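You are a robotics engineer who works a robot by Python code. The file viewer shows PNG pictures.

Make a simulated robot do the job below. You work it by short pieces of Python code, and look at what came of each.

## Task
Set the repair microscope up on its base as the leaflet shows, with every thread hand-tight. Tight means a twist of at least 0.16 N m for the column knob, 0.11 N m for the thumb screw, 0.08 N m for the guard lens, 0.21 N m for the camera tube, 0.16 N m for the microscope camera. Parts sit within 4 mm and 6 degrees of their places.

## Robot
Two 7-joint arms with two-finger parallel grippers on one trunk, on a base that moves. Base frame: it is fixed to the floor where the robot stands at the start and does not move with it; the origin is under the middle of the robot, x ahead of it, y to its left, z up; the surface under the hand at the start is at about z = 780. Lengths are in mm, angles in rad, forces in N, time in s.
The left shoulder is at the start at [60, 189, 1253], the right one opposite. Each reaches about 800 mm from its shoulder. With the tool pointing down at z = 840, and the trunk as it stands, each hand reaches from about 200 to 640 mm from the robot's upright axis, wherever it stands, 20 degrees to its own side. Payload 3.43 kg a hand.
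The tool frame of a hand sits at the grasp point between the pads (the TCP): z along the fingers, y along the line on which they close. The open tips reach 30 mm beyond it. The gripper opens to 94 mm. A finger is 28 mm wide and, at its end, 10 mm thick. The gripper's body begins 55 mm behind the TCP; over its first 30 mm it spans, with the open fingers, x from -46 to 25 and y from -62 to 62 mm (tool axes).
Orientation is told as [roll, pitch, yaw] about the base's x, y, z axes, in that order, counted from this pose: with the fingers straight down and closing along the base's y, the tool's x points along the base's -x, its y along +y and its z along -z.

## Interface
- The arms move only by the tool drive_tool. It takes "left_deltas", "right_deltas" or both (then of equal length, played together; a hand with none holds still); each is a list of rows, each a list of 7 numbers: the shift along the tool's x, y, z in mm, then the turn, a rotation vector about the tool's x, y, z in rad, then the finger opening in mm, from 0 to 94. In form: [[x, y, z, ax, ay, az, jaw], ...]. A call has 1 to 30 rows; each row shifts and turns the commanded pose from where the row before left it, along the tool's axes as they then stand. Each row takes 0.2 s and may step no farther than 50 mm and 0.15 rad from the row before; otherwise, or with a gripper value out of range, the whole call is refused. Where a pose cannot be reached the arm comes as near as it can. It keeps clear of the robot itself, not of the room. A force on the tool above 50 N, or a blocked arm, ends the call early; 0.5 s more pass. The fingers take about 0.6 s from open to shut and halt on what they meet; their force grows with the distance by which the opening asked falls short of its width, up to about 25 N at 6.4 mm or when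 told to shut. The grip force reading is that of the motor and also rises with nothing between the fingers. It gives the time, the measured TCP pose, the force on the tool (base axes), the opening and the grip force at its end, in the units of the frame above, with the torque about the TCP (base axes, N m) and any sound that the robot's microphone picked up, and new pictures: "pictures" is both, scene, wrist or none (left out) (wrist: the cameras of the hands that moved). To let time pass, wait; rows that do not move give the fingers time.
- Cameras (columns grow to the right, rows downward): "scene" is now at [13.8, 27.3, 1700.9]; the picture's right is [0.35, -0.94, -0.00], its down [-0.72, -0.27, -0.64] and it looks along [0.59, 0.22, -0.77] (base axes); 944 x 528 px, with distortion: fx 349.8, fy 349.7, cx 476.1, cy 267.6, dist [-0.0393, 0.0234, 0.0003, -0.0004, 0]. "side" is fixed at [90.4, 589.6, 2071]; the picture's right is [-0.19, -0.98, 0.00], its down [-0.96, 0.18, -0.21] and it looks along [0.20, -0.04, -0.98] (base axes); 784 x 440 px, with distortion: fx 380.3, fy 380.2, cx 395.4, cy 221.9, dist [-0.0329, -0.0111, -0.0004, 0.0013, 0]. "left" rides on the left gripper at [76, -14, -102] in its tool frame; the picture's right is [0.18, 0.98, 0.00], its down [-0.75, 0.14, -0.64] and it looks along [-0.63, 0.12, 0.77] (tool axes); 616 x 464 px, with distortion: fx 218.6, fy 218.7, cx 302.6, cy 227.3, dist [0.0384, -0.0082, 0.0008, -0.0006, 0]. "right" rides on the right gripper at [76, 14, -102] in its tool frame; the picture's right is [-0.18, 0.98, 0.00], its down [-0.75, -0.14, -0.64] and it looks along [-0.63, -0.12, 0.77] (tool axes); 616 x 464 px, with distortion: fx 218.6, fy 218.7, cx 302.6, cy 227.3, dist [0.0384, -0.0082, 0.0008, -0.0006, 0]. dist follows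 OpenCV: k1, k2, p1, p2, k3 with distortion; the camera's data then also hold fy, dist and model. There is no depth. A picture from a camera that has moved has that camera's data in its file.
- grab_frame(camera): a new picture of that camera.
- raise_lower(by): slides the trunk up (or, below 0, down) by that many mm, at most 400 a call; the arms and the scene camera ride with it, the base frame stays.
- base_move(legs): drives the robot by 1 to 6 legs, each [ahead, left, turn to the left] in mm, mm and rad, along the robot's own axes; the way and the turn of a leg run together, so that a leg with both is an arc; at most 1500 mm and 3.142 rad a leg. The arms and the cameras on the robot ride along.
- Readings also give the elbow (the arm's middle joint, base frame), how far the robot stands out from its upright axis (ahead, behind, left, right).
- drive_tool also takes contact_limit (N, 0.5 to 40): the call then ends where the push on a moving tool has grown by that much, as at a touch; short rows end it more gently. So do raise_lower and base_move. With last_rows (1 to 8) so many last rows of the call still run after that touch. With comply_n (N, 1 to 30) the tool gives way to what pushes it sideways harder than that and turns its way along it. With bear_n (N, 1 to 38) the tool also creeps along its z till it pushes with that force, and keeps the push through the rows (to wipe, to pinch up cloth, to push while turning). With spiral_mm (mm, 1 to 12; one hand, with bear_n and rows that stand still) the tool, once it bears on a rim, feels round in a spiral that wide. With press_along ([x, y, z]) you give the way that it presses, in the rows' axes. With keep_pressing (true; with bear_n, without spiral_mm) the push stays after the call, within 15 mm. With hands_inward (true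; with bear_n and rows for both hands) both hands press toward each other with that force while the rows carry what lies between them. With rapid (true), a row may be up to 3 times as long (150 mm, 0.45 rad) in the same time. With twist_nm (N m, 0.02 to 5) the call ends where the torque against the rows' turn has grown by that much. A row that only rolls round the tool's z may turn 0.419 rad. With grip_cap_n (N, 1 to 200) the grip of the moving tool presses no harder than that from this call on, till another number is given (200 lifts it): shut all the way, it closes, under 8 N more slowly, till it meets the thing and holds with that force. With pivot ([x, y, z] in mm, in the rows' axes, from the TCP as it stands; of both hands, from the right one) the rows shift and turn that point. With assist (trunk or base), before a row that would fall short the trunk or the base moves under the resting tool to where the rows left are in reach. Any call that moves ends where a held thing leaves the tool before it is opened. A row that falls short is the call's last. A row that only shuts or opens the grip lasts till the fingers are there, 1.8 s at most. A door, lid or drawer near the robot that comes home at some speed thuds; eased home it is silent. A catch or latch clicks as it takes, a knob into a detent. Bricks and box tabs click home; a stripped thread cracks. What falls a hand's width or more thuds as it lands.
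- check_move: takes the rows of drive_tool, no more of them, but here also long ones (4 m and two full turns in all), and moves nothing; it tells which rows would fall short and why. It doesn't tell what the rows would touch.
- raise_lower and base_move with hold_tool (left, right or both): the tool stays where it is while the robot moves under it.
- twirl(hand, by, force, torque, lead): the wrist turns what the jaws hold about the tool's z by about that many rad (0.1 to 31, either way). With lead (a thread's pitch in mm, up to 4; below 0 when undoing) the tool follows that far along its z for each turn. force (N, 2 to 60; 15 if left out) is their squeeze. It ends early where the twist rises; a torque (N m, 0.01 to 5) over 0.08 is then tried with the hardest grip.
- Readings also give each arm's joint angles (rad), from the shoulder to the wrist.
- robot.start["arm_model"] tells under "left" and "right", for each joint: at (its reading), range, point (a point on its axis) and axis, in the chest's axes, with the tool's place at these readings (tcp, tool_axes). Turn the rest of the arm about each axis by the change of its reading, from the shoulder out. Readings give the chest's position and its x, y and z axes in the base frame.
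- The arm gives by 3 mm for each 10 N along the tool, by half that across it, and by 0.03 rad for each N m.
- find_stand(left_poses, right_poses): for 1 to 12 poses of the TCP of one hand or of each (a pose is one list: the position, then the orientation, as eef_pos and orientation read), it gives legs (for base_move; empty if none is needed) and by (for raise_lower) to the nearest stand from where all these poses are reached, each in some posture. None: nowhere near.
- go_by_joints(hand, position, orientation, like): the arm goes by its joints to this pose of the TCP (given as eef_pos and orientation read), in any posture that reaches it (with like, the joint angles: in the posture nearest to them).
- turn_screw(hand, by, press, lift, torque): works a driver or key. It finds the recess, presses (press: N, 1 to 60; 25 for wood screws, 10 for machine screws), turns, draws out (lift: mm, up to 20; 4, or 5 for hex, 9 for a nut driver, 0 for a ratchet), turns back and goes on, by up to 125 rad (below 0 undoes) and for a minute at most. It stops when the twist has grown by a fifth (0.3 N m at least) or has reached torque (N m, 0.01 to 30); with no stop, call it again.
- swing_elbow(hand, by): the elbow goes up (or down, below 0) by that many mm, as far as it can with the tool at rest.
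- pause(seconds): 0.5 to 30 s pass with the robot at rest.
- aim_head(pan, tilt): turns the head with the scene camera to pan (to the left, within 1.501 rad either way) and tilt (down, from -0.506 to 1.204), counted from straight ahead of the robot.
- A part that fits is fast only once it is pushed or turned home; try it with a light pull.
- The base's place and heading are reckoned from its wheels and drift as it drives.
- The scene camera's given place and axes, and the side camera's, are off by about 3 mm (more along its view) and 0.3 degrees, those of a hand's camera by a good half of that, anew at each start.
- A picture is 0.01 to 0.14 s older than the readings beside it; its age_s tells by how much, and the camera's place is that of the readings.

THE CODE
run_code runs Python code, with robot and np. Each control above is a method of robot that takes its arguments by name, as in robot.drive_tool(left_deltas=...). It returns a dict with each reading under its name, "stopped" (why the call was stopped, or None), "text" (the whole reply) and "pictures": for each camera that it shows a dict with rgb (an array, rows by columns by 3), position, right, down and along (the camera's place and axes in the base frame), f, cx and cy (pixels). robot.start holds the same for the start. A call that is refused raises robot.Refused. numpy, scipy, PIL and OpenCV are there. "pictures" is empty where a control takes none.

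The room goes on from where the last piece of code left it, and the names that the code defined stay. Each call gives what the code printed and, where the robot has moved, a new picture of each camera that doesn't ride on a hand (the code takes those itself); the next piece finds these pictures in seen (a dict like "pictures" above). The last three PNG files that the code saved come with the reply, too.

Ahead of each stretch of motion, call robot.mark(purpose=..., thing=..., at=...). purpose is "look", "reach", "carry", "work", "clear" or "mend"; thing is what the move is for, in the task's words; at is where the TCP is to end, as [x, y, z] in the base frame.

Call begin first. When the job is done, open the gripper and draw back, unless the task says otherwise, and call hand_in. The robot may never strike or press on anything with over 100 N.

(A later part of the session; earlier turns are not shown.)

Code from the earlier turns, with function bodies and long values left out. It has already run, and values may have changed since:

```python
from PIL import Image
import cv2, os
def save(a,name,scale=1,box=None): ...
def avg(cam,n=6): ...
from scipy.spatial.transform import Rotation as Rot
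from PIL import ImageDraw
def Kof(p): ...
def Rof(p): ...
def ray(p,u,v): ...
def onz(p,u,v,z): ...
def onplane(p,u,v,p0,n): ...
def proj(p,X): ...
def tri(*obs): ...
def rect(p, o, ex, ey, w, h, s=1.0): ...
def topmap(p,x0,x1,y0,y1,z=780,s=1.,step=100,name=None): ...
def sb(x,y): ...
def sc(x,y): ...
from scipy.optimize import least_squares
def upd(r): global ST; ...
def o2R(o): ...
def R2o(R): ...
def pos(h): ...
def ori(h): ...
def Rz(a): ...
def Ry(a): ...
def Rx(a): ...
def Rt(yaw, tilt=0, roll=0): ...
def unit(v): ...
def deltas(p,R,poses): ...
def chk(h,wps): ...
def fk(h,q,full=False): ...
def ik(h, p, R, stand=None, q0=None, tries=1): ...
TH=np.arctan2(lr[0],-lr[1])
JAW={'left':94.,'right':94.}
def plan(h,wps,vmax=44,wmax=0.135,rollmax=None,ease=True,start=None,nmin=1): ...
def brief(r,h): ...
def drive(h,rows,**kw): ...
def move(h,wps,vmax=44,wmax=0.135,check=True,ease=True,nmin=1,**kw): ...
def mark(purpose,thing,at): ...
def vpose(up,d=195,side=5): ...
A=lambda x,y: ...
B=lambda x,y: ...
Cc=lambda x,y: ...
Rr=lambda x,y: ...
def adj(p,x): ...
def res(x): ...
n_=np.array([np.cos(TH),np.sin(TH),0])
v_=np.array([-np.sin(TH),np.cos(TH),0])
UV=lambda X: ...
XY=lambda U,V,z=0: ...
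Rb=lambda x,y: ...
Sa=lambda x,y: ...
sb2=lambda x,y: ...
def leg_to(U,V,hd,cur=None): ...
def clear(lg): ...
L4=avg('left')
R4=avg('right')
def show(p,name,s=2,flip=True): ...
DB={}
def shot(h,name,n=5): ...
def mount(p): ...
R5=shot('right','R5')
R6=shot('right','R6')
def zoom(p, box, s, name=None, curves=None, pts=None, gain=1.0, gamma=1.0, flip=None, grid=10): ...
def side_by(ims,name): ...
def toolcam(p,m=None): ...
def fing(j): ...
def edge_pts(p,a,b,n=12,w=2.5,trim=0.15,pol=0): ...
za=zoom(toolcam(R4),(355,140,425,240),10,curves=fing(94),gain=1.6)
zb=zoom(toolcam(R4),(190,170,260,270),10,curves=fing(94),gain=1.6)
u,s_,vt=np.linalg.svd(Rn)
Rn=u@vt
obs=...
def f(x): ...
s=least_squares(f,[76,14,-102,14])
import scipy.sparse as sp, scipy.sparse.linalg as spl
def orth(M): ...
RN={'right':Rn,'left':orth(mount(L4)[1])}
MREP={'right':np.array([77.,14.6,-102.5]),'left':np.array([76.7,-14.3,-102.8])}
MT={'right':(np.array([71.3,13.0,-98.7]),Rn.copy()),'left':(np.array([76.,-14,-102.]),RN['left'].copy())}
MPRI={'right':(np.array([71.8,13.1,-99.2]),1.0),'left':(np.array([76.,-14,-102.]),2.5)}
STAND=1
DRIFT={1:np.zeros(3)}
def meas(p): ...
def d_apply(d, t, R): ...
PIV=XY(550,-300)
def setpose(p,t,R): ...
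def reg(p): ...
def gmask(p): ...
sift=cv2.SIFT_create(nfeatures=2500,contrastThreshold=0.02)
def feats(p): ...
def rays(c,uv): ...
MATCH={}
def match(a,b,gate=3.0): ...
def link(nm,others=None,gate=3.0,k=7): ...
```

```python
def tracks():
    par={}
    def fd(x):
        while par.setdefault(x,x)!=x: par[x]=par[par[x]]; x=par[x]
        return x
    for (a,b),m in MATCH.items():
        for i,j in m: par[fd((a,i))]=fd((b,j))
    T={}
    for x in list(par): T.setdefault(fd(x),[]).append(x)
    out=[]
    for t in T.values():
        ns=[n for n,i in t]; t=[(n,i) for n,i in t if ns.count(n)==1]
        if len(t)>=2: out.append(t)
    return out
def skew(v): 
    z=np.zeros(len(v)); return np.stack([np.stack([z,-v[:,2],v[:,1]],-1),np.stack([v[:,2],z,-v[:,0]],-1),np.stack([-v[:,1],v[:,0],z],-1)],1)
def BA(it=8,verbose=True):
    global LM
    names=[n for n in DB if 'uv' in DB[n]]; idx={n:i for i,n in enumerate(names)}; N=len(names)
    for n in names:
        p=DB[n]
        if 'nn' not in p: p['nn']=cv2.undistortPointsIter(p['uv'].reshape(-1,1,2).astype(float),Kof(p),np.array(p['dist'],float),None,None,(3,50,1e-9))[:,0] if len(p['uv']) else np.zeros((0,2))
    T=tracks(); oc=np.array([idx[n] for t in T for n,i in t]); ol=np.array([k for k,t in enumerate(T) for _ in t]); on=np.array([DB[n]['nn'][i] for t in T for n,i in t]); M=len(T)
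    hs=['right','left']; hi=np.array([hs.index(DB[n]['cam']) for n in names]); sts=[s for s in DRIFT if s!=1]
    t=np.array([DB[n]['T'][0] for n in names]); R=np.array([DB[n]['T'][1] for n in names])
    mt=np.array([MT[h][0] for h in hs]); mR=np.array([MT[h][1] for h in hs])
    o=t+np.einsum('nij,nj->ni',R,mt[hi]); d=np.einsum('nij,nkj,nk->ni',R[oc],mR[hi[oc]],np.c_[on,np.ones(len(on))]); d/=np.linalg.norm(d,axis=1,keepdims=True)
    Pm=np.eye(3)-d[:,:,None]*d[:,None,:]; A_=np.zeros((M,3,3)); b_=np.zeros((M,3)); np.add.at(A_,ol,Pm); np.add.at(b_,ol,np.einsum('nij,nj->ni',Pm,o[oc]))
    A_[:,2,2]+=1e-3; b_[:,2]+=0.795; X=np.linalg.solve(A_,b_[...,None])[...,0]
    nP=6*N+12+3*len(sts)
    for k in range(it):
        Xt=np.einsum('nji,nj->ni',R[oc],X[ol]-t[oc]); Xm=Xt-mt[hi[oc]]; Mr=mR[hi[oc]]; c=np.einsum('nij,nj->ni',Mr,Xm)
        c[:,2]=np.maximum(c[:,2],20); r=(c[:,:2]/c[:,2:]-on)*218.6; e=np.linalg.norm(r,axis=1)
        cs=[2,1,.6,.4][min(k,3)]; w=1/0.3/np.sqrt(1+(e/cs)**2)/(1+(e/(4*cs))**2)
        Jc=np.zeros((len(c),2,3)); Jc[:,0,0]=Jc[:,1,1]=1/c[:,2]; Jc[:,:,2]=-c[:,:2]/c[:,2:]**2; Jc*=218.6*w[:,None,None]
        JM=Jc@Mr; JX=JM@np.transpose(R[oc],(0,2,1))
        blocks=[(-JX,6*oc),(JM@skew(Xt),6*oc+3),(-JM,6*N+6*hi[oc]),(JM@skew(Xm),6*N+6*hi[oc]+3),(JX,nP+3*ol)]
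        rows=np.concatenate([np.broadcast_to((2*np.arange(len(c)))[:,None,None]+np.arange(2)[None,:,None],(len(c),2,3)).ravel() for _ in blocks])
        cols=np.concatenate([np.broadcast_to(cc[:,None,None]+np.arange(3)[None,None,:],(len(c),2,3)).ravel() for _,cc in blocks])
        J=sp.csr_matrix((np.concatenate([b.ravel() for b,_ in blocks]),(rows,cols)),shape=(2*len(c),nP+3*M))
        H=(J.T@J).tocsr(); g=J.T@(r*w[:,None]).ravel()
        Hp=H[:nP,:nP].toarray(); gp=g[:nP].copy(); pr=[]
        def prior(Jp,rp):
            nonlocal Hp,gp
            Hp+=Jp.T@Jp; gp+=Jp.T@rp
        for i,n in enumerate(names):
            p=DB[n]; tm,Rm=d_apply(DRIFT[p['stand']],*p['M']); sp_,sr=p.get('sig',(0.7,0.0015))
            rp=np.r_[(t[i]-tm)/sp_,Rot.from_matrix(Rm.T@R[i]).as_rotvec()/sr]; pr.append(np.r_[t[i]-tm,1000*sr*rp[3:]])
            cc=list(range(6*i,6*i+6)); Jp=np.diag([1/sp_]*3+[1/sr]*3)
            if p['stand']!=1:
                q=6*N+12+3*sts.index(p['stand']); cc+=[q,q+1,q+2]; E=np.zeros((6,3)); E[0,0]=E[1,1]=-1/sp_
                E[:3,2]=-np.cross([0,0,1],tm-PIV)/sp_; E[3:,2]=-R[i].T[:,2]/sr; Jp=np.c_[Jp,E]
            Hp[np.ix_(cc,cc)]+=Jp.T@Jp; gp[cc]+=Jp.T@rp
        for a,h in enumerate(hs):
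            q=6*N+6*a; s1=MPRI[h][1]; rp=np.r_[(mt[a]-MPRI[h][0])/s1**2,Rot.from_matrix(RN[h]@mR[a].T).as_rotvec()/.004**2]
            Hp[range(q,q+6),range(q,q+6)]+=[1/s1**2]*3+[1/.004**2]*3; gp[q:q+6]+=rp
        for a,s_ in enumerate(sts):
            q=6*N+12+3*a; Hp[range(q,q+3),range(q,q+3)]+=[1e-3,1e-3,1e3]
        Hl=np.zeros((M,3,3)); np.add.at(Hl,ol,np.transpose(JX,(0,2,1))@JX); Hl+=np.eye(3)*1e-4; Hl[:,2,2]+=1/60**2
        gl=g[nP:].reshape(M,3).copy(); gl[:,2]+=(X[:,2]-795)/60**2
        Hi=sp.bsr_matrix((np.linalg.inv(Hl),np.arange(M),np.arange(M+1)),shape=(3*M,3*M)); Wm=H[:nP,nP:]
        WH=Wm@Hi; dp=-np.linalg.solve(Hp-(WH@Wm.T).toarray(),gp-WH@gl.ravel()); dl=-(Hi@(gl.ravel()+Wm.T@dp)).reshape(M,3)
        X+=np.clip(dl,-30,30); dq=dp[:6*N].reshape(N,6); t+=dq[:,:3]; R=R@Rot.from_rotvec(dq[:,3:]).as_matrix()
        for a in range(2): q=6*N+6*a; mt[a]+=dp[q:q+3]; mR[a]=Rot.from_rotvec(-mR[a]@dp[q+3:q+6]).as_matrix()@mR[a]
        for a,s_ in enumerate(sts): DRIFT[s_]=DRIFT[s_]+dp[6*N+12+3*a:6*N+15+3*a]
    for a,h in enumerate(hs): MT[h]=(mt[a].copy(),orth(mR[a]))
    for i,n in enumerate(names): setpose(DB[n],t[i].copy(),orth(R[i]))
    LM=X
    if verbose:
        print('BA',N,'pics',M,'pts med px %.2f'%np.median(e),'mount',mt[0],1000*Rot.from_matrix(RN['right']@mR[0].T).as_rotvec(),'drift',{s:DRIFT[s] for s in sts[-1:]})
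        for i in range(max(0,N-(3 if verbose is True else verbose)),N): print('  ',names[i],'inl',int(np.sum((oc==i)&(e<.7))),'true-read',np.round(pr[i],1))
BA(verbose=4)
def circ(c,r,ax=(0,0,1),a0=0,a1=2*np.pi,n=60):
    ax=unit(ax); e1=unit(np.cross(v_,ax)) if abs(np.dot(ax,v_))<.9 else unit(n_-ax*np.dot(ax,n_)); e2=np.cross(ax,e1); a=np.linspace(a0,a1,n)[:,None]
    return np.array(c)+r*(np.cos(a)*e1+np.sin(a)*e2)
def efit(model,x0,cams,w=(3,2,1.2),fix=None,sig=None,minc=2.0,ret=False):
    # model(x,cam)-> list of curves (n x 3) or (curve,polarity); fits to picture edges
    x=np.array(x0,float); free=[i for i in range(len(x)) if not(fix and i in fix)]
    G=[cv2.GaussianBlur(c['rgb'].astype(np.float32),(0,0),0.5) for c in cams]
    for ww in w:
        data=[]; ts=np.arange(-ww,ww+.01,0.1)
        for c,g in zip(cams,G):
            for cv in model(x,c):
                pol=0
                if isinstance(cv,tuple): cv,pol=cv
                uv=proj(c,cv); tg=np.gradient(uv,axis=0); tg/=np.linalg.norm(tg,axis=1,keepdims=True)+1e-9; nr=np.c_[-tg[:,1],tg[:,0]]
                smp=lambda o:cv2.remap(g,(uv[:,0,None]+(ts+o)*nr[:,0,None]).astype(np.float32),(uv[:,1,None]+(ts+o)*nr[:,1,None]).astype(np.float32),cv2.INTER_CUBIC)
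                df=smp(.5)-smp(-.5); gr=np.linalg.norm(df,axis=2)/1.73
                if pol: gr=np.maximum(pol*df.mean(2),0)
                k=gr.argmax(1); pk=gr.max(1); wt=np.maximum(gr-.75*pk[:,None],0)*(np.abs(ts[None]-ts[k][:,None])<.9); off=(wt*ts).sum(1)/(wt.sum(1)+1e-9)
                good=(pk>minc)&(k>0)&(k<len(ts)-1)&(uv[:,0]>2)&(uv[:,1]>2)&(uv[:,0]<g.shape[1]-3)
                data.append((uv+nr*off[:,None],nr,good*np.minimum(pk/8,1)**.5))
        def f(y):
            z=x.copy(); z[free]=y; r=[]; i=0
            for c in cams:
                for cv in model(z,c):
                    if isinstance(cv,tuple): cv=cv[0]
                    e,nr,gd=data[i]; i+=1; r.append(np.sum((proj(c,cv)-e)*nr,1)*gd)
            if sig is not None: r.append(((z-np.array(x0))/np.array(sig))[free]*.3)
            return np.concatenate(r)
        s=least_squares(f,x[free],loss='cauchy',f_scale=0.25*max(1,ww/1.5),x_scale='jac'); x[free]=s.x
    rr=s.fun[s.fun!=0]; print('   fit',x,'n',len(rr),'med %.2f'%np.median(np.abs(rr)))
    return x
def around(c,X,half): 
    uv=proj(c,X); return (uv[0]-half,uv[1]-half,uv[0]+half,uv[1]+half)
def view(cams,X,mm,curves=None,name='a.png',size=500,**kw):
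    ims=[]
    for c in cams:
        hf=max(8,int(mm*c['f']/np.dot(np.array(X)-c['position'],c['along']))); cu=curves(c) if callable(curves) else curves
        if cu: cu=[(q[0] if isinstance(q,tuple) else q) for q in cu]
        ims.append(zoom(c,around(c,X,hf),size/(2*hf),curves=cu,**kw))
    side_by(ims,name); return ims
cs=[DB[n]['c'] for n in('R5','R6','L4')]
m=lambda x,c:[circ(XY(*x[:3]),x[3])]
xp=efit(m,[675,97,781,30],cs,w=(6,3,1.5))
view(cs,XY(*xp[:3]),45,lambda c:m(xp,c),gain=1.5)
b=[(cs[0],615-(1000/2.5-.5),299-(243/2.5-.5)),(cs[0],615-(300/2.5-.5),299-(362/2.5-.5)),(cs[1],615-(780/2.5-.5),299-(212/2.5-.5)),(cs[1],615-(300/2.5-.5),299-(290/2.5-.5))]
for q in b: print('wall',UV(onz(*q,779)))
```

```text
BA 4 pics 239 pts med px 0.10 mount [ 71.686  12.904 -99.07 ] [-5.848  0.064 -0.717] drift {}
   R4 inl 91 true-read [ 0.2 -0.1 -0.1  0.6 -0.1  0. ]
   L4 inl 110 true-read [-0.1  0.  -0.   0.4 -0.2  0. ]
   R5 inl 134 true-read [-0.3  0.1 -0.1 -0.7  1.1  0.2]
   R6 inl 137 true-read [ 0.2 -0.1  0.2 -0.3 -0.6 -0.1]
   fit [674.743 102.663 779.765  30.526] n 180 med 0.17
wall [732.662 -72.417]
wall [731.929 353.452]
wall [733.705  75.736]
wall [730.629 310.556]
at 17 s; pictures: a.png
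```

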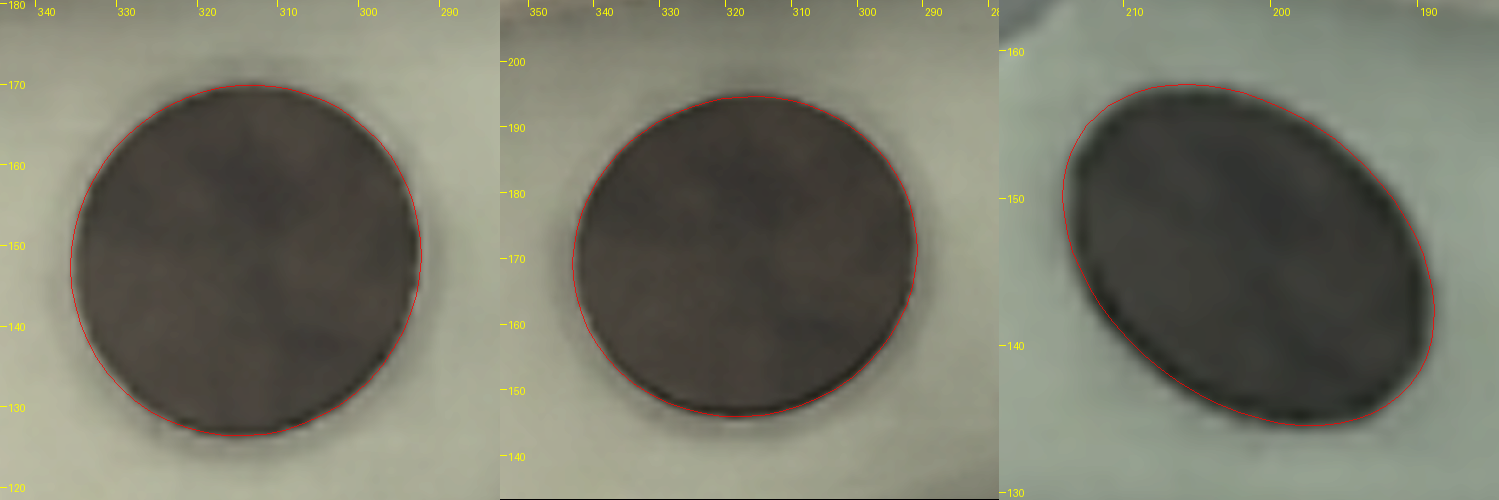

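```python
EST={'right':DB['R6']['T'],'left':DB['L4']['T']}
def reading(h): return d_apply(DRIFT[STAND],pos(h),ori(h))
def uvz(X): return np.r_[UV(X),X[2]]
def brief(r,h):
    t,R=reading(h); o=R2o(R); Fc=np.array(r[h+'_contact_force']); Tq=np.array(r[h+'_ft_torque'])
    print(h,'t',r.get('t'),'uvz',np.round(uvz(t),1),'ori',np.round(o-[0,0,TH],3),'F',np.round(uvz(Fc),1),'T',np.round(uvz(Tq),2),'w',r[h+'_width'],'g',r[h+'_gripper_force'],'q',np.round(r[h+'_joint angles'],2),'chest',r['chest position'][2],('STOP '+str(r['stopped'])) if r['stopped'] else '')
    known=('t:','left_','right_','trunk travel','robot x','stands out','chest ','head pan','left joints allow','right joints allow')
    ex=[l for l in r['text'].split('\n') if l.strip() and not l.startswith(known)]
    if ex: print('   >>',' | '.join(ex))
def drive(h,rows,free=None,**kw):
    rows=[[float(x) for x in w] for w in rows]
    r=upd(robot.drive_tool(**{h+'_deltas':rows},**kw)); JAW[h]=rows[-1][6]; brief(r,h)
    t,R=EST[h]
    for w in rows: t=t+R@np.array(w[:3]); R=R@Rot.from_rotvec(w[3:6]).as_matrix()
    tm,Rm=reading(h); big=sum(np.linalg.norm(w[:3])+200*np.linalg.norm(w[3:6]) for w in rows)
    plain=not r['stopped'] and not any(k in kw for k in('bear_n','comply_n','pivot','spiral_mm')) and np.linalg.norm(tm-t)<5
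    k=(0.25 if big<60 else 0.5) if plain else 1.0
    if plain: print('   read-pred',np.round(uvz(tm-t),1),np.round(1000*uvz(Rot.from_matrix(Rm@R.T).as_rotvec())))
    EST[h]=(t+k*(tm-t),Rot.from_rotvec(k*Rot.from_matrix(Rm@R.T).as_rotvec()).as_matrix()@R)
    return r
def rows_for(h,wps,vmax=44,wmax=0.135,ease=True,nmin=1): return deltas(*EST[h],plan(h,wps,vmax,wmax,ease=ease,nmin=nmin,start=EST[h]))
def go(h,wps,vmax=44,wmax=0.135,check=True,ease=True,nmin=1,extra=None,**kw):
    rows=rows_for(h,wps,vmax,wmax,ease,nmin)+(extra or [])
    if check:
        cr=rows
        if len(rows)>30: cr=deltas(*EST[h],plan(h,wps,vmax*2.2,wmax*2.2,start=EST[h]))[:30]
        t=robot.check_move(**{h+'_deltas':cr})['text']
        if 'every row is in reach' not in t: print('CHECK:',t); raise RuntimeError('not in reach')
    for i in range(0,len(rows),30):
        r=drive(h,rows[i:i+30],**kw)
        if r['stopped']: break
    return r
def can(h,wps):
    rows=deltas(*EST[h],[(np.array(w[0],float),w[1],80) for w in wps]); t=robot.check_move(**{h+'_deltas':rows})['text']; print(t); return 'every row is in reach' in t
def trunk(by,**kw):
    r=upd(robot.raise_lower(by=float(by),**kw)); brief(r,'right')
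    for h in EST: EST[h]=reading(h)
    return r
def grip(h,j,n=1,**kw): return drive(h,[[0,0,0,0,0,0,j]]*n,**kw)
def snap(name,h='right',ba=True,gate=3.0,held=True,k=7):
    p=shot(h,name); p['held']=held; reg(p)
    if ba:
        feats(p); link(name,gate=gate,k=k); BA(verbose=1); EST[h]=p['T']
    else: setpose(p,*EST[h])
    print('   est',np.round(uvz(EST[h][0]),2),np.round(R2o(EST[h][1])-[0,0,TH],4)); return p['c']
def tip_at(X,R,off=(0,0,30)): return np.array(X)-R@np.array(off,float)
Rg=Rt(TH,0.08); PL=XY(674.7,102.7,778)
pg=tip_at(PL,Rg,(5,0,30)); print(uvz(pg))
mark('reach','stage plate',pg)
r=go('right',[(pg+[0,0,45],Rg,76),(pg+[0,0,9],Rg,76)])
c=snap('R7')
m=lambda x,c:[circ(XY(*x[:3]),x[3])]
cs=[DB[n]['c'] for n in('R5','R6','R7')]
xp=efit(m,xp,cs)
view(cs[1:],XY(*xp[:3]),55,lambda c:m(xp,c),gain=1.5,size=700)
```

```text
[677.287 102.7   808.304]
right t 18.5 uvz [677.7 103.2 815.2] ori [-0.003 -0.073  0.007] F [ 1.  -0.6  0.6] T [-0.02  0.   -0.04] w 76.6 g 0.0 q [-0.42  1.4   0.13  0.82 -0.05  0.72  0.47] chest 1189.8 
   read-pred [ 0.4  0.5 -2.1] [-3.  7.  6.]
R7 {'R6': 17, 'R5': 3, 'R4': 1, 'L4': 1}
BA 5 pics 251 pts med px 0.10 mount [ 71.783  12.894 -99.054] [-7.052  0.717 -0.675] drift {}
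   R7 inl 15 true-read [-0.1 -0.6 -0.1  0.2 -0.3  1.1]
   est [678.19 102.91 815.99] [-0.001 -0.074  0.006]
   fit [674.301 103.047 782.042  30.316] n 180 med 0.19
at 19 s; pictures: scene, side, a.png
```

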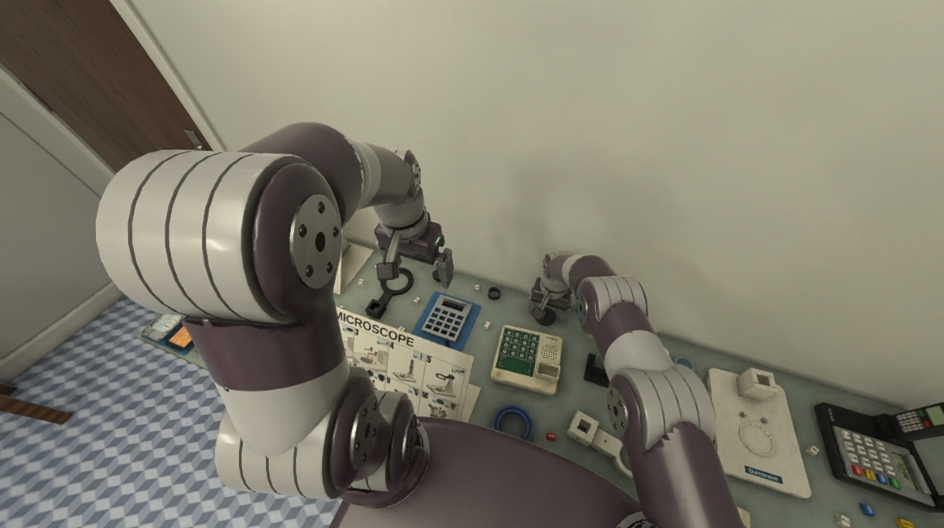

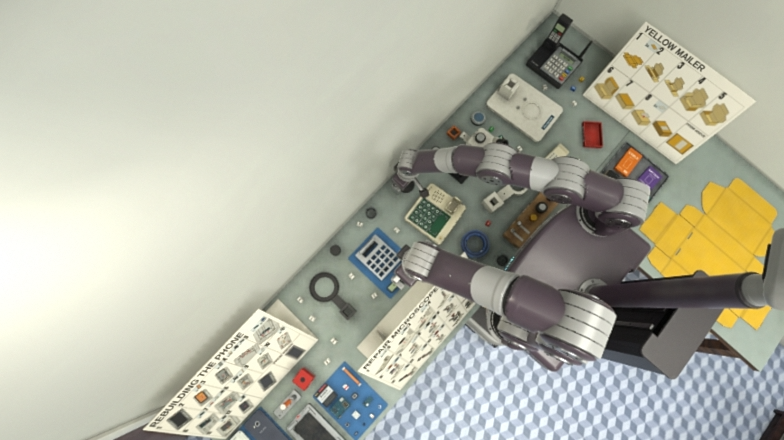

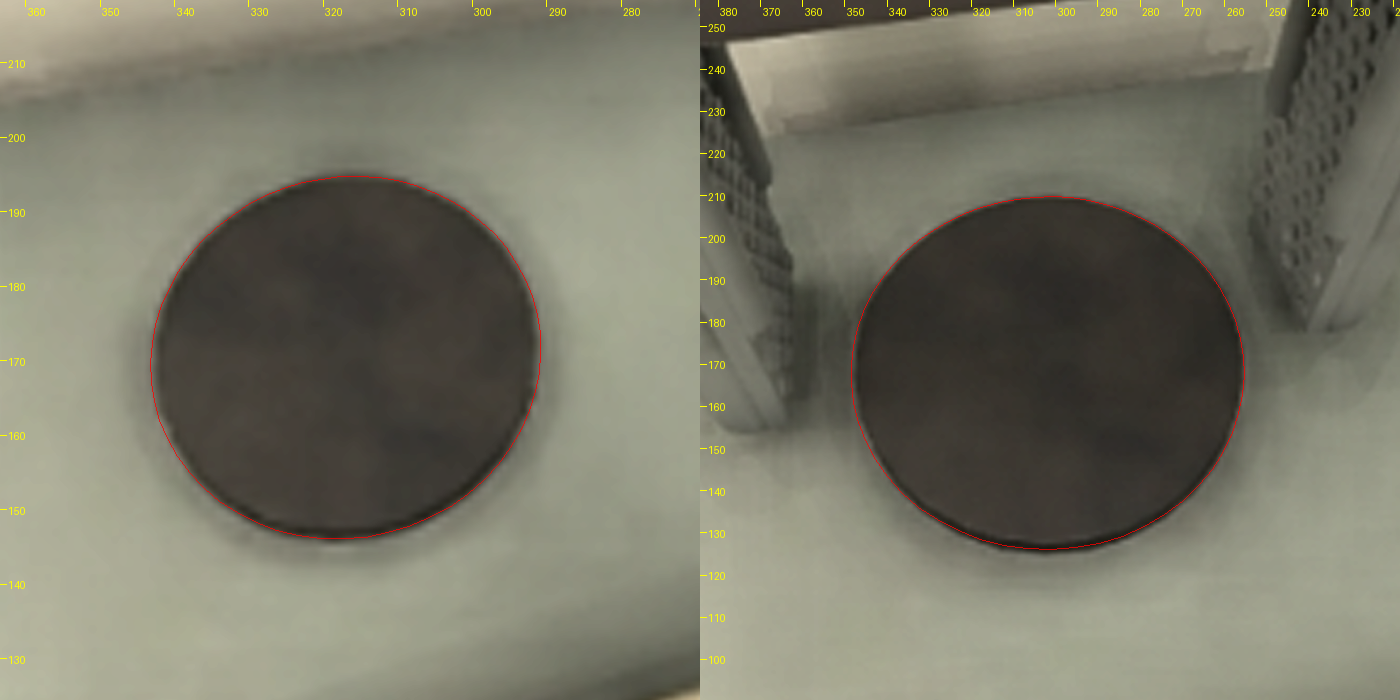

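```python
def step(h,d,n=1,j=None,**kw):
    R=EST[h][1]; w=R.T@np.array(d,float)/n
    return drive(h,[[*w,0,0,0,JAW[h] if j is None else j]]*n,**kw)
DZ=np.array([0,0,1.])
r=step('right',-8*DZ,n=6,contact_limit=2.5)
```

```text
right t 20.3 uvz [678.2 103.3 811.3] ori [-0.003 -0.073  0.007] F [ 0.9 -0.3  1.2] T [-0.01 -0.   -0.02] w 76.6 g 0.0 q [-0.42  1.41  0.13  0.81 -0.05  0.72  0.47] chest 1189.8 STOP stopped in row 6 (right hand): the force on the tool changed by as much as was asked; the commanded pose now lies on the row's line, as far along as the tool got
   >> stopped in row 6 (right hand): the force on the tool changed by as much as was asked; the commanded pose now lies on the row's line, as far along as the tool got
at 20 s; pictures: scene, side
```

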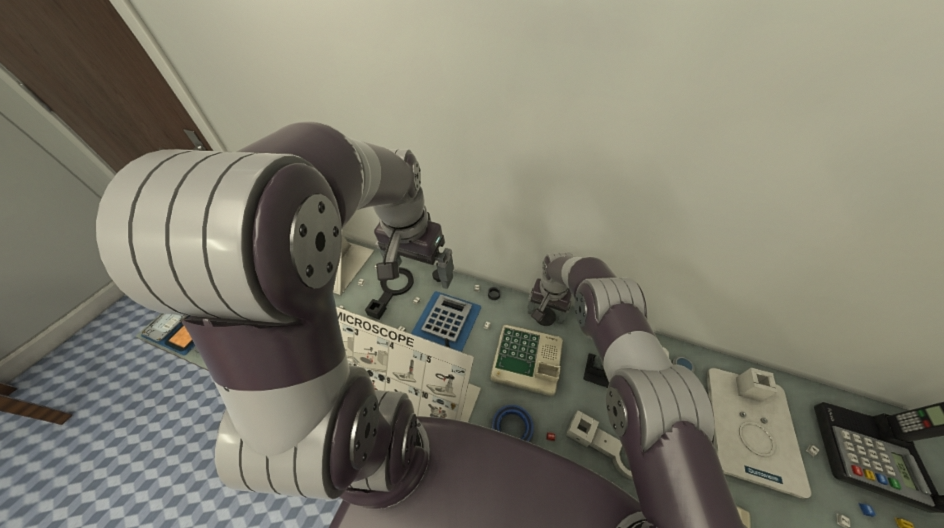

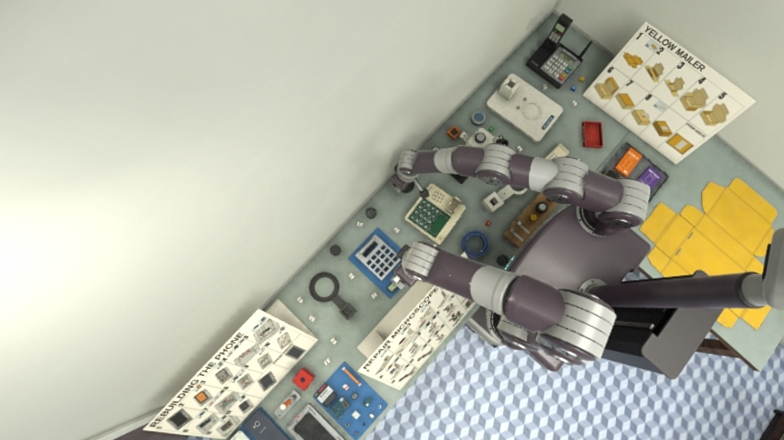

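```python
r=drive('right',[[0,0,-0.2,0,0,0,64],[0,0,0,0,0,0,55.5],[0,0,0,0,0,0,55.5]])
c=snap('R8',ba=False)
GR=EST['right']
zoom(c,(220,100,390,240),7,'a.png',gain=1.5)
```

```text
right t 21.7 uvz [677.7 102.5 811.9] ori [ 0.    -0.079  0.005] F [-0.2  0.   0.2] T [0.01 0.   0.02] w 58.1 g 10.1 q [-0.42  1.41  0.14  0.81 -0.05  0.71  0.47] chest 1189.8 
   read-pred [-0.4 -0.8  0.4] [ 3. -6. -2.]
   est [678.03 103.07 811.6 ] [-0.002 -0.074  0.006]
at 22 s; pictures: scene, side, a.png
```

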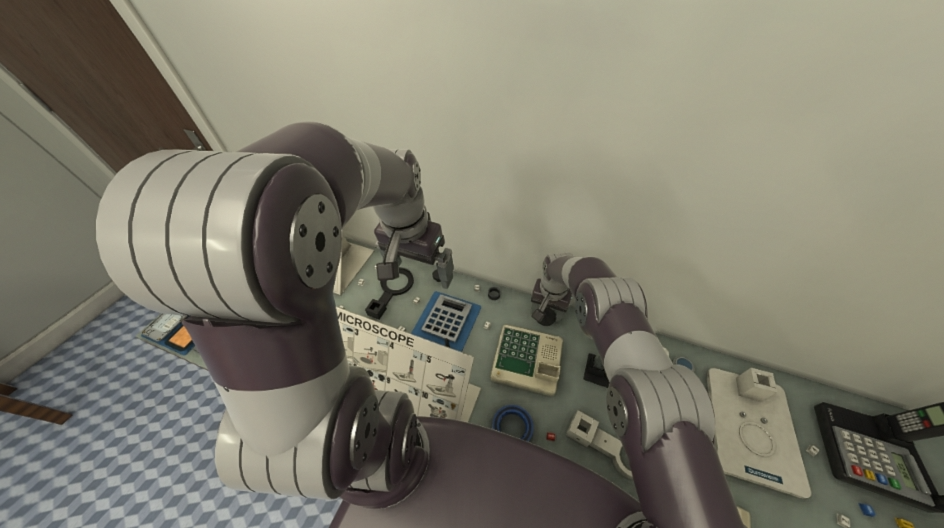

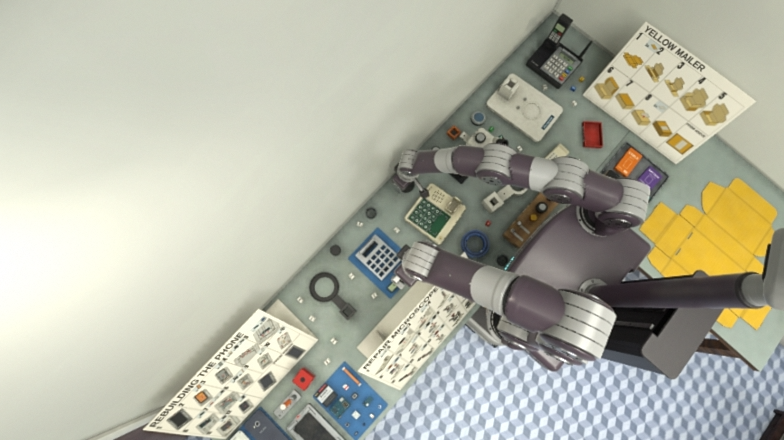

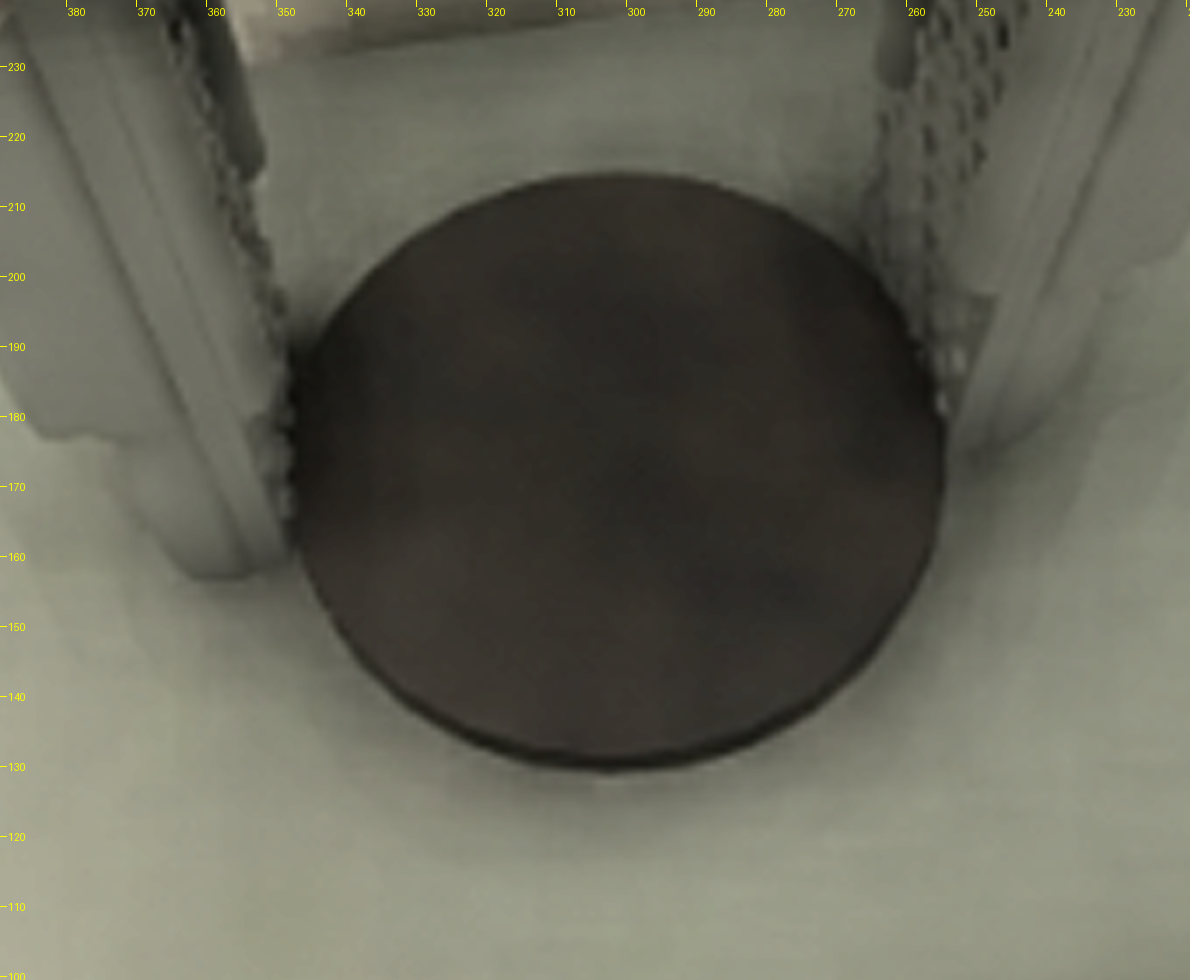

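```python
for p in DB.values(): p['sig']=(0.6,0.003)
_reg=reg
def reg(p): p.setdefault('sig',(0.6,0.003)); _reg(p)
Rp=Rz(-0.35)@GR[1]
mark('carry','stage plate',XY(522,-423,828))
JAW['right']=54
r=go('right',[(XY(672,103,880),None),(XY(590,50,1055),Rz(-0.05)@GR[1]),(XY(510,-200,1055),Rz(-0.2)@GR[1]),(XY(470,-390,950),Rp)])
c=snap('R9'); show(DB['R9'],'a.png',2.5)
```

```text
right t 26.5 uvz [ 467.4 -393.5  949.6] ori [-0.001 -0.082 -0.344] F [-0.2  0.2  0. ] T [-0.02 -0.02 -0.02] w 58.1 g 14.9 q [ 0.78  0.51  0.5   1.69  0.09  0.37 -0.51] chest 1189.4 
   read-pred [-2.6 -3.5 -0.4] [-1. -7. -0.]
R9 {'R4': 21, 'R6': 2, 'R5': 1, 'R7': 0, 'L4': 1}
BA 6 pics 272 pts med px 0.10 mount [ 71.788  13.004 -99.105] [-5.826 -0.957 -1.505] drift {}
   R9 inl 21 true-read [ 0.   0.  -0.2  0.4  0.6  0.8]
   est [ 467.67 -392.71  949.4 ] [-0.001 -0.082 -0.346]
at 26 s; pictures: scene, side, a.png
```

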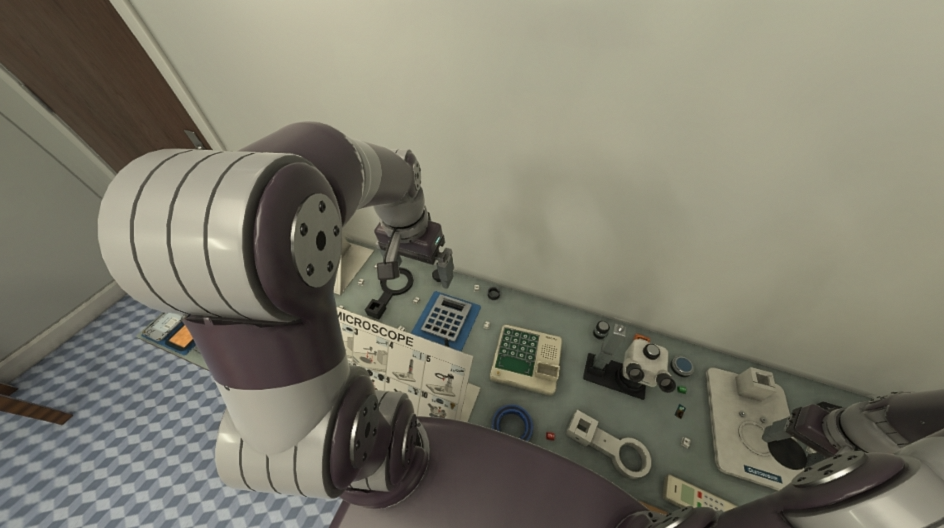

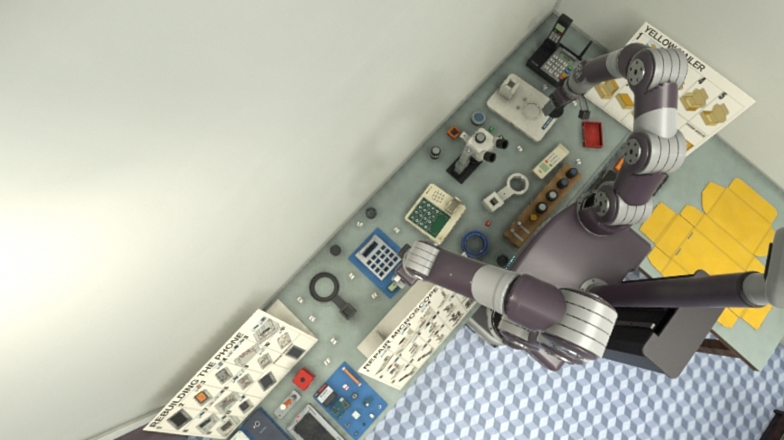

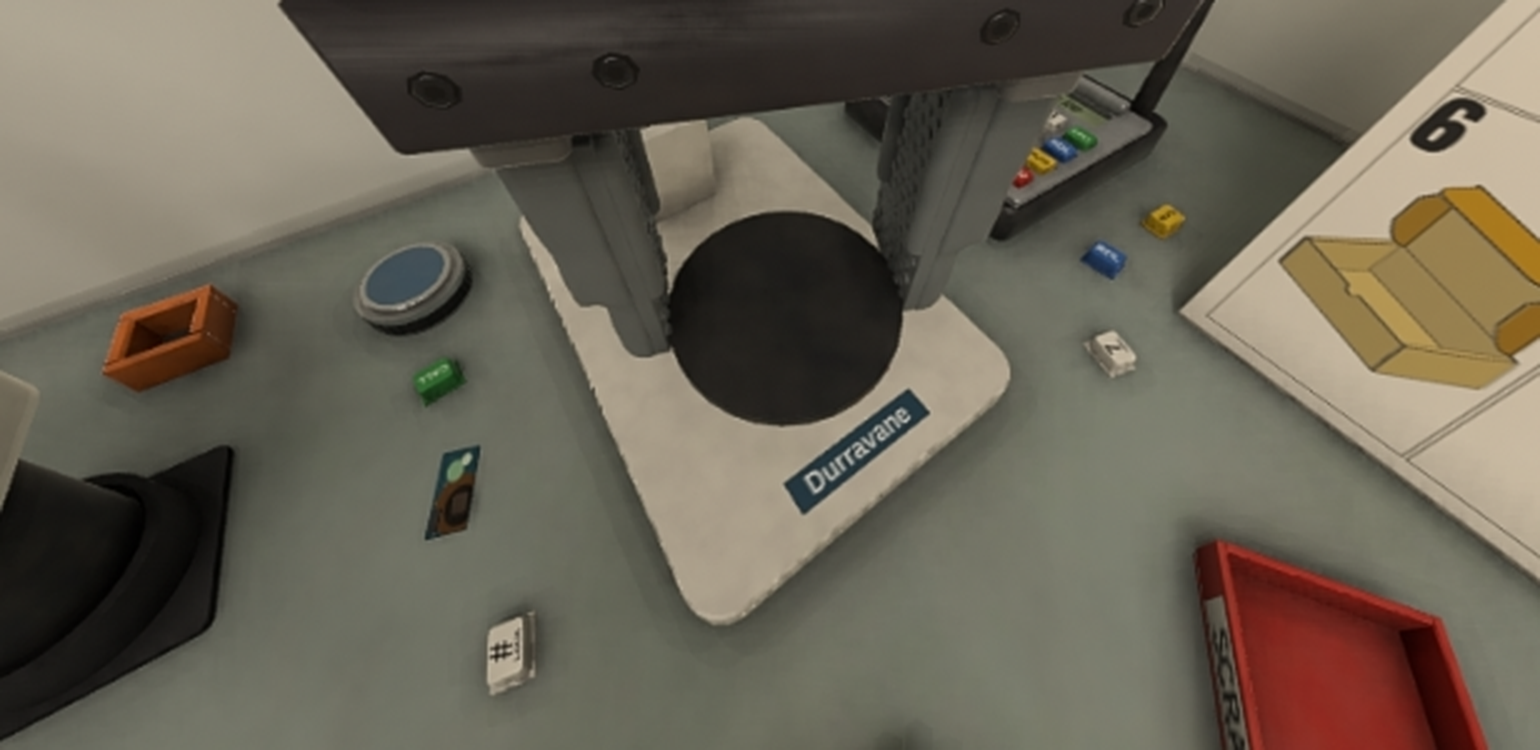

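```python
r=go('right',[(XY(526,-421,915),Rp)])
c=snap('R10'); show(DB['R10'],'a.png',2.5)
cs=[DB[n]['c'] for n in('R4','R10')]
view(cs,XY(535,-420,797),75,name='b.png',size=750,curves=[circ(XY(522,-423,798),31)],gain=1.2)
```

```text
right t 27.5 uvz [ 524.3 -417.9  914.3] ori [-0.005 -0.074 -0.345] F [ 0.8 -0.9 -0.1] T [-0.03  0.03  0.03] w 58.1 g 14.7 q [ 0.73  0.76  0.42  1.42  0.05  0.47 -0.41] chest 1189.4 
   read-pred [-1.7  3.1 -0.7] [-2.  1. -2.]
R10 {'R9': 75, 'R4': 25, 'R6': 0, 'R5': 0, 'R7': 0, 'L4': 0}
BA 7 pics 361 pts med px 0.10 mount [ 71.84   13.032 -99.154] [-5.835 -0.744 -1.654] drift {}
   R10 inl 95 true-read [ 0.2  0.  -0.1 -0.4  1.5 -0.9]
   est [ 524.82 -418.13  914.01] [-0.005 -0.073 -0.344]
at 27 s; pictures: scene, side, a.png, b.png
```

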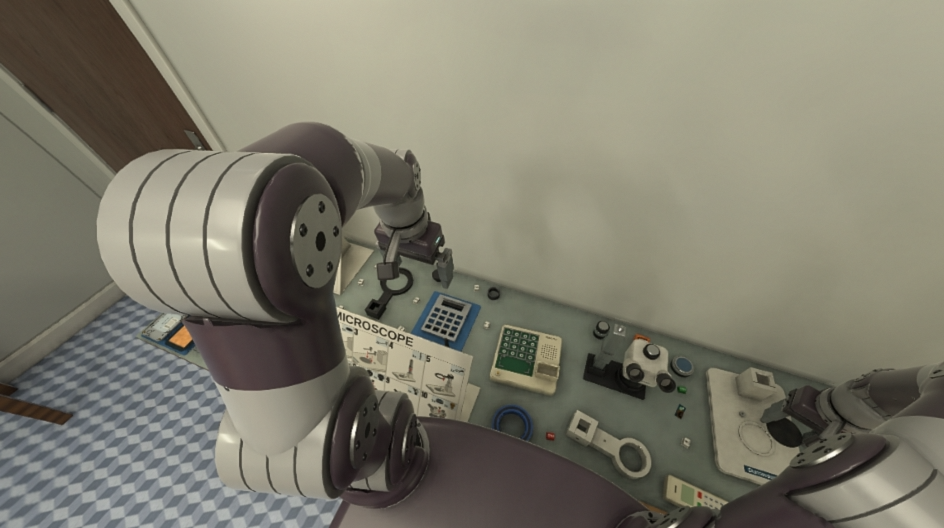

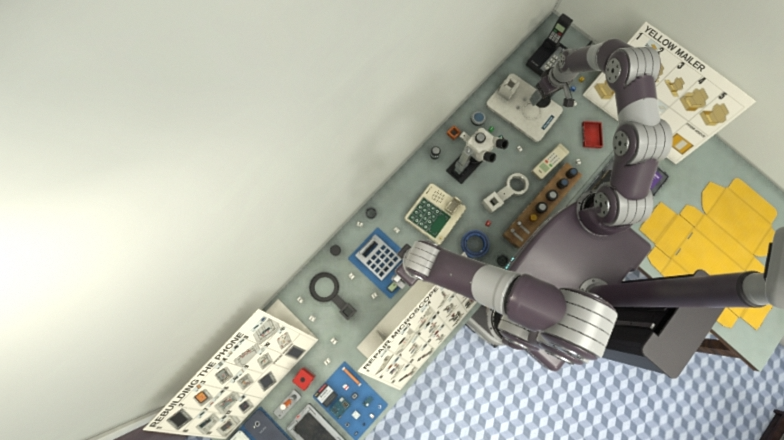

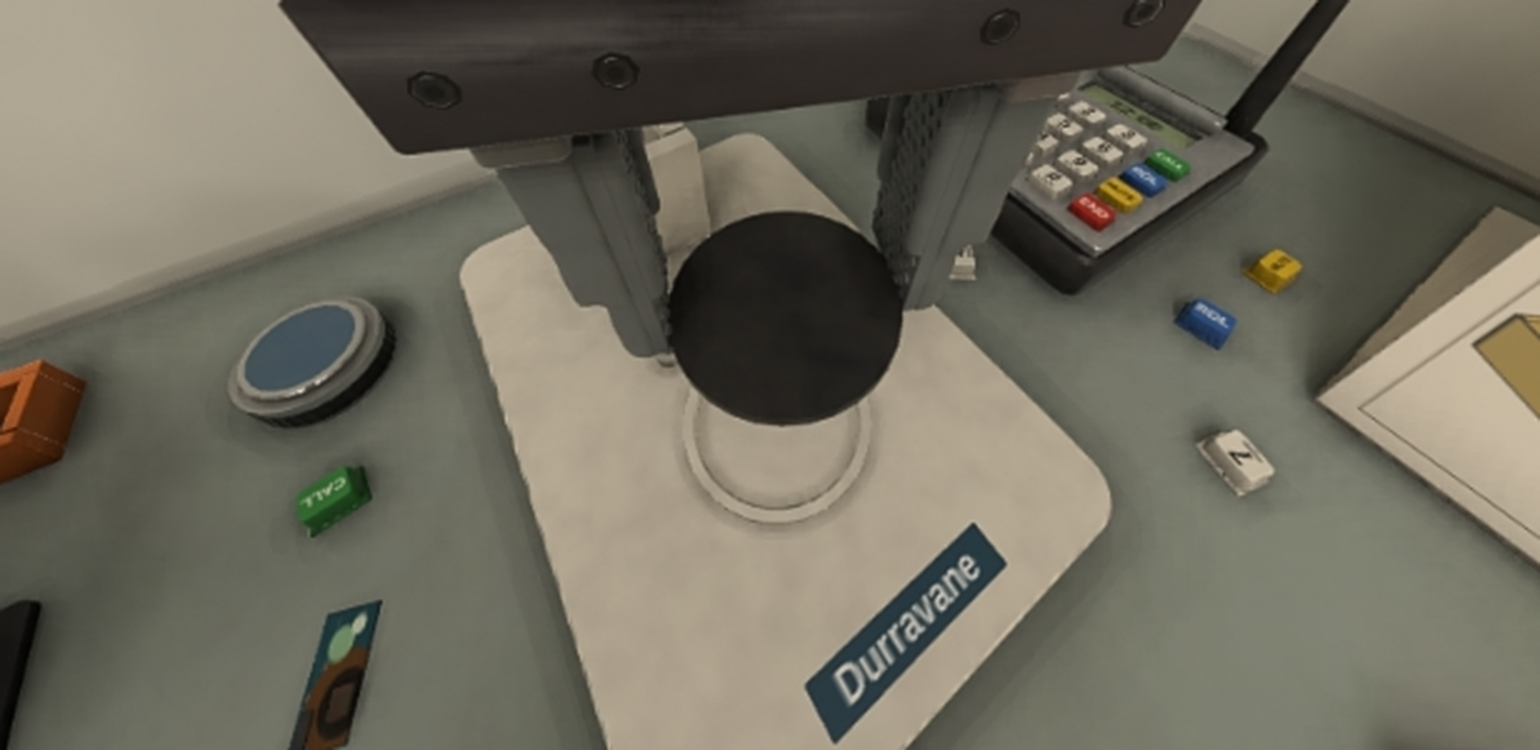

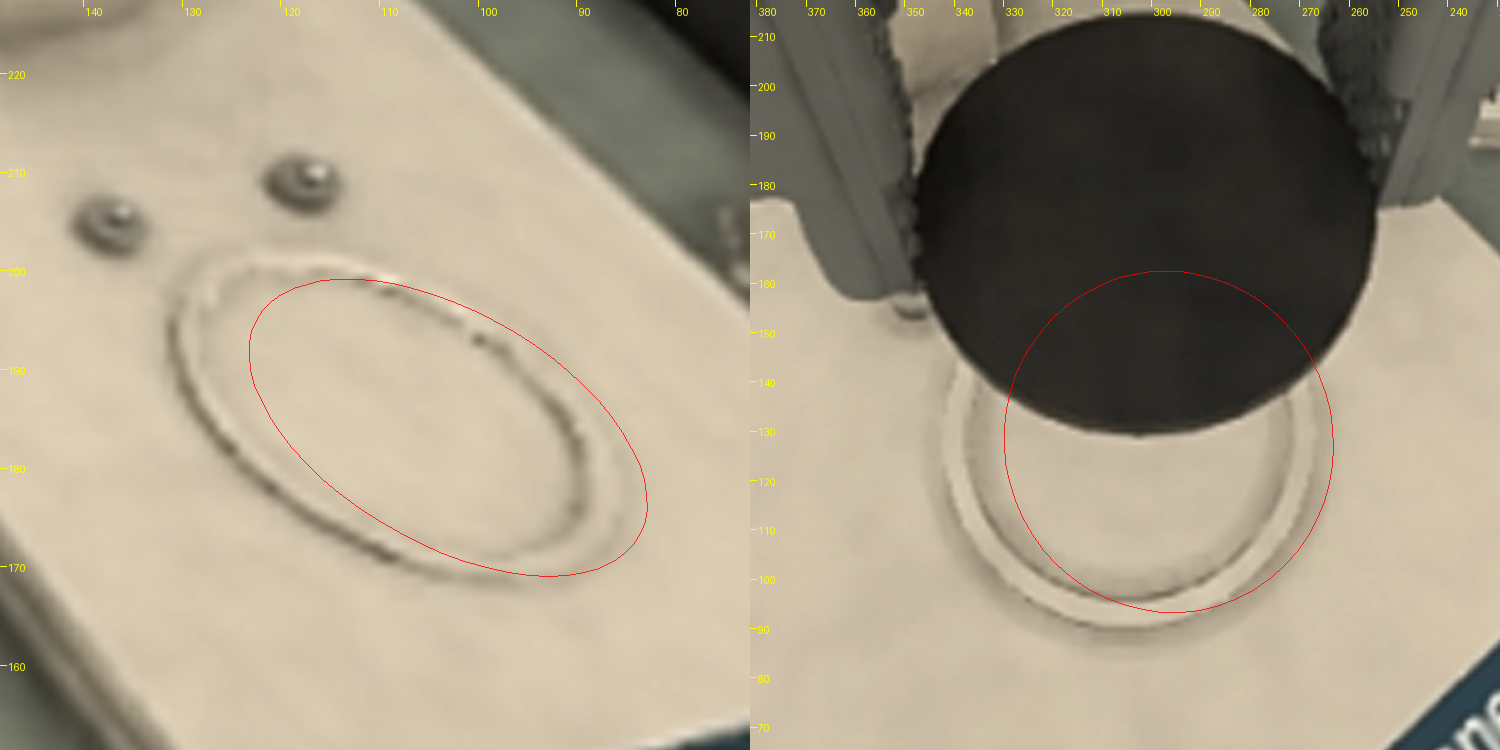

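```python
def seg(a,b,n=14,trim=0.1): t=np.linspace(trim,1-trim,n)[:,None]; return np.array(a)*(1-t)+np.array(b)*t
def fr(U,V,z,yaw):
    o=XY(U,V,z); Rm=Rz(TH+yaw); return lambda a,b,c=0:o+Rm@np.array([a,b,c],float)
def rectm(f,a0,a1,b0,b1,c=0,n=14,trim=.1):
    P_=[f(a0,b0,c),f(a1,b0,c),f(a1,b1,c),f(a0,b1,c)]; return [seg(P_[i],P_[(i+1)%4],n,trim) for i in range(4)]
def sh(nm,x,y): return (DB[nm]['c'],615-(x/2.5-.5),299-(y/2.5-.5))
for q in [[('R9',783,485),('R10',804,684),('R4',1298,380)],[('R9',911,389),('R10',974,522),('R4',1390,357)],[('R9',930,412),('R10',1007,565),('R4',1404,375)],[('R9',803,515),('R10',836,744),('R4',1314,399)]]:
    X,e=tri(*[sh(*a) for a in q]); print(uvz(X),e)
cs=[DB[n]['c'] for n in('R4','R9','R10')]
ml=lambda x,c:rectm(fr(*x[:4]),-x[4],x[4],-x[5],x[5])
xl=efit(ml,[448,-417,795,0.1,7,30],cs,w=(5,3,1.5,1.2))
def mr(x,c):
    if c['name']=='R10': a0,a1=np.pi*0.42-.3,np.pi*1.58-.3
    else: a0,a1=0,2*np.pi
    return [(circ(XY(*x[:3]),x[3],a0=a0,a1=a1),1),(circ(XY(*x[:3]),x[4],a0=a0,a1=a1),-1)]
xr=efit(mr,[520.5,-415.5,xl[2]+2,30.7,34.7],cs[2:],w=(2,1.5,1.2),fix=[2],minc=1)
view([cs[0],cs[2]],XY(500,-417,797),75,name='b.png',size=750,curves=lambda c:mr(xr,c)+ml(xl,c),gain=1.2)
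```

```text
[ 459.992 -387.456  793.698] [0.32, 0.44, 0.31]
[ 464.312 -457.623  795.191] [0.36, 0.84, 0.5]
[ 451.84  -458.634  793.42 ] [0.35, 0.53, 0.39]
[ 446.781 -388.748  793.27 ] [0.08, 0.57, 0.54]
   fit [ 447.568 -419.331  794.248    0.068   10.183   30.936] n 116 med 0.22
   fit [ 521.206 -416.735  796.248   32.081   34.385] n 49 med 0.36
at 27 s; pictures: b.png
```

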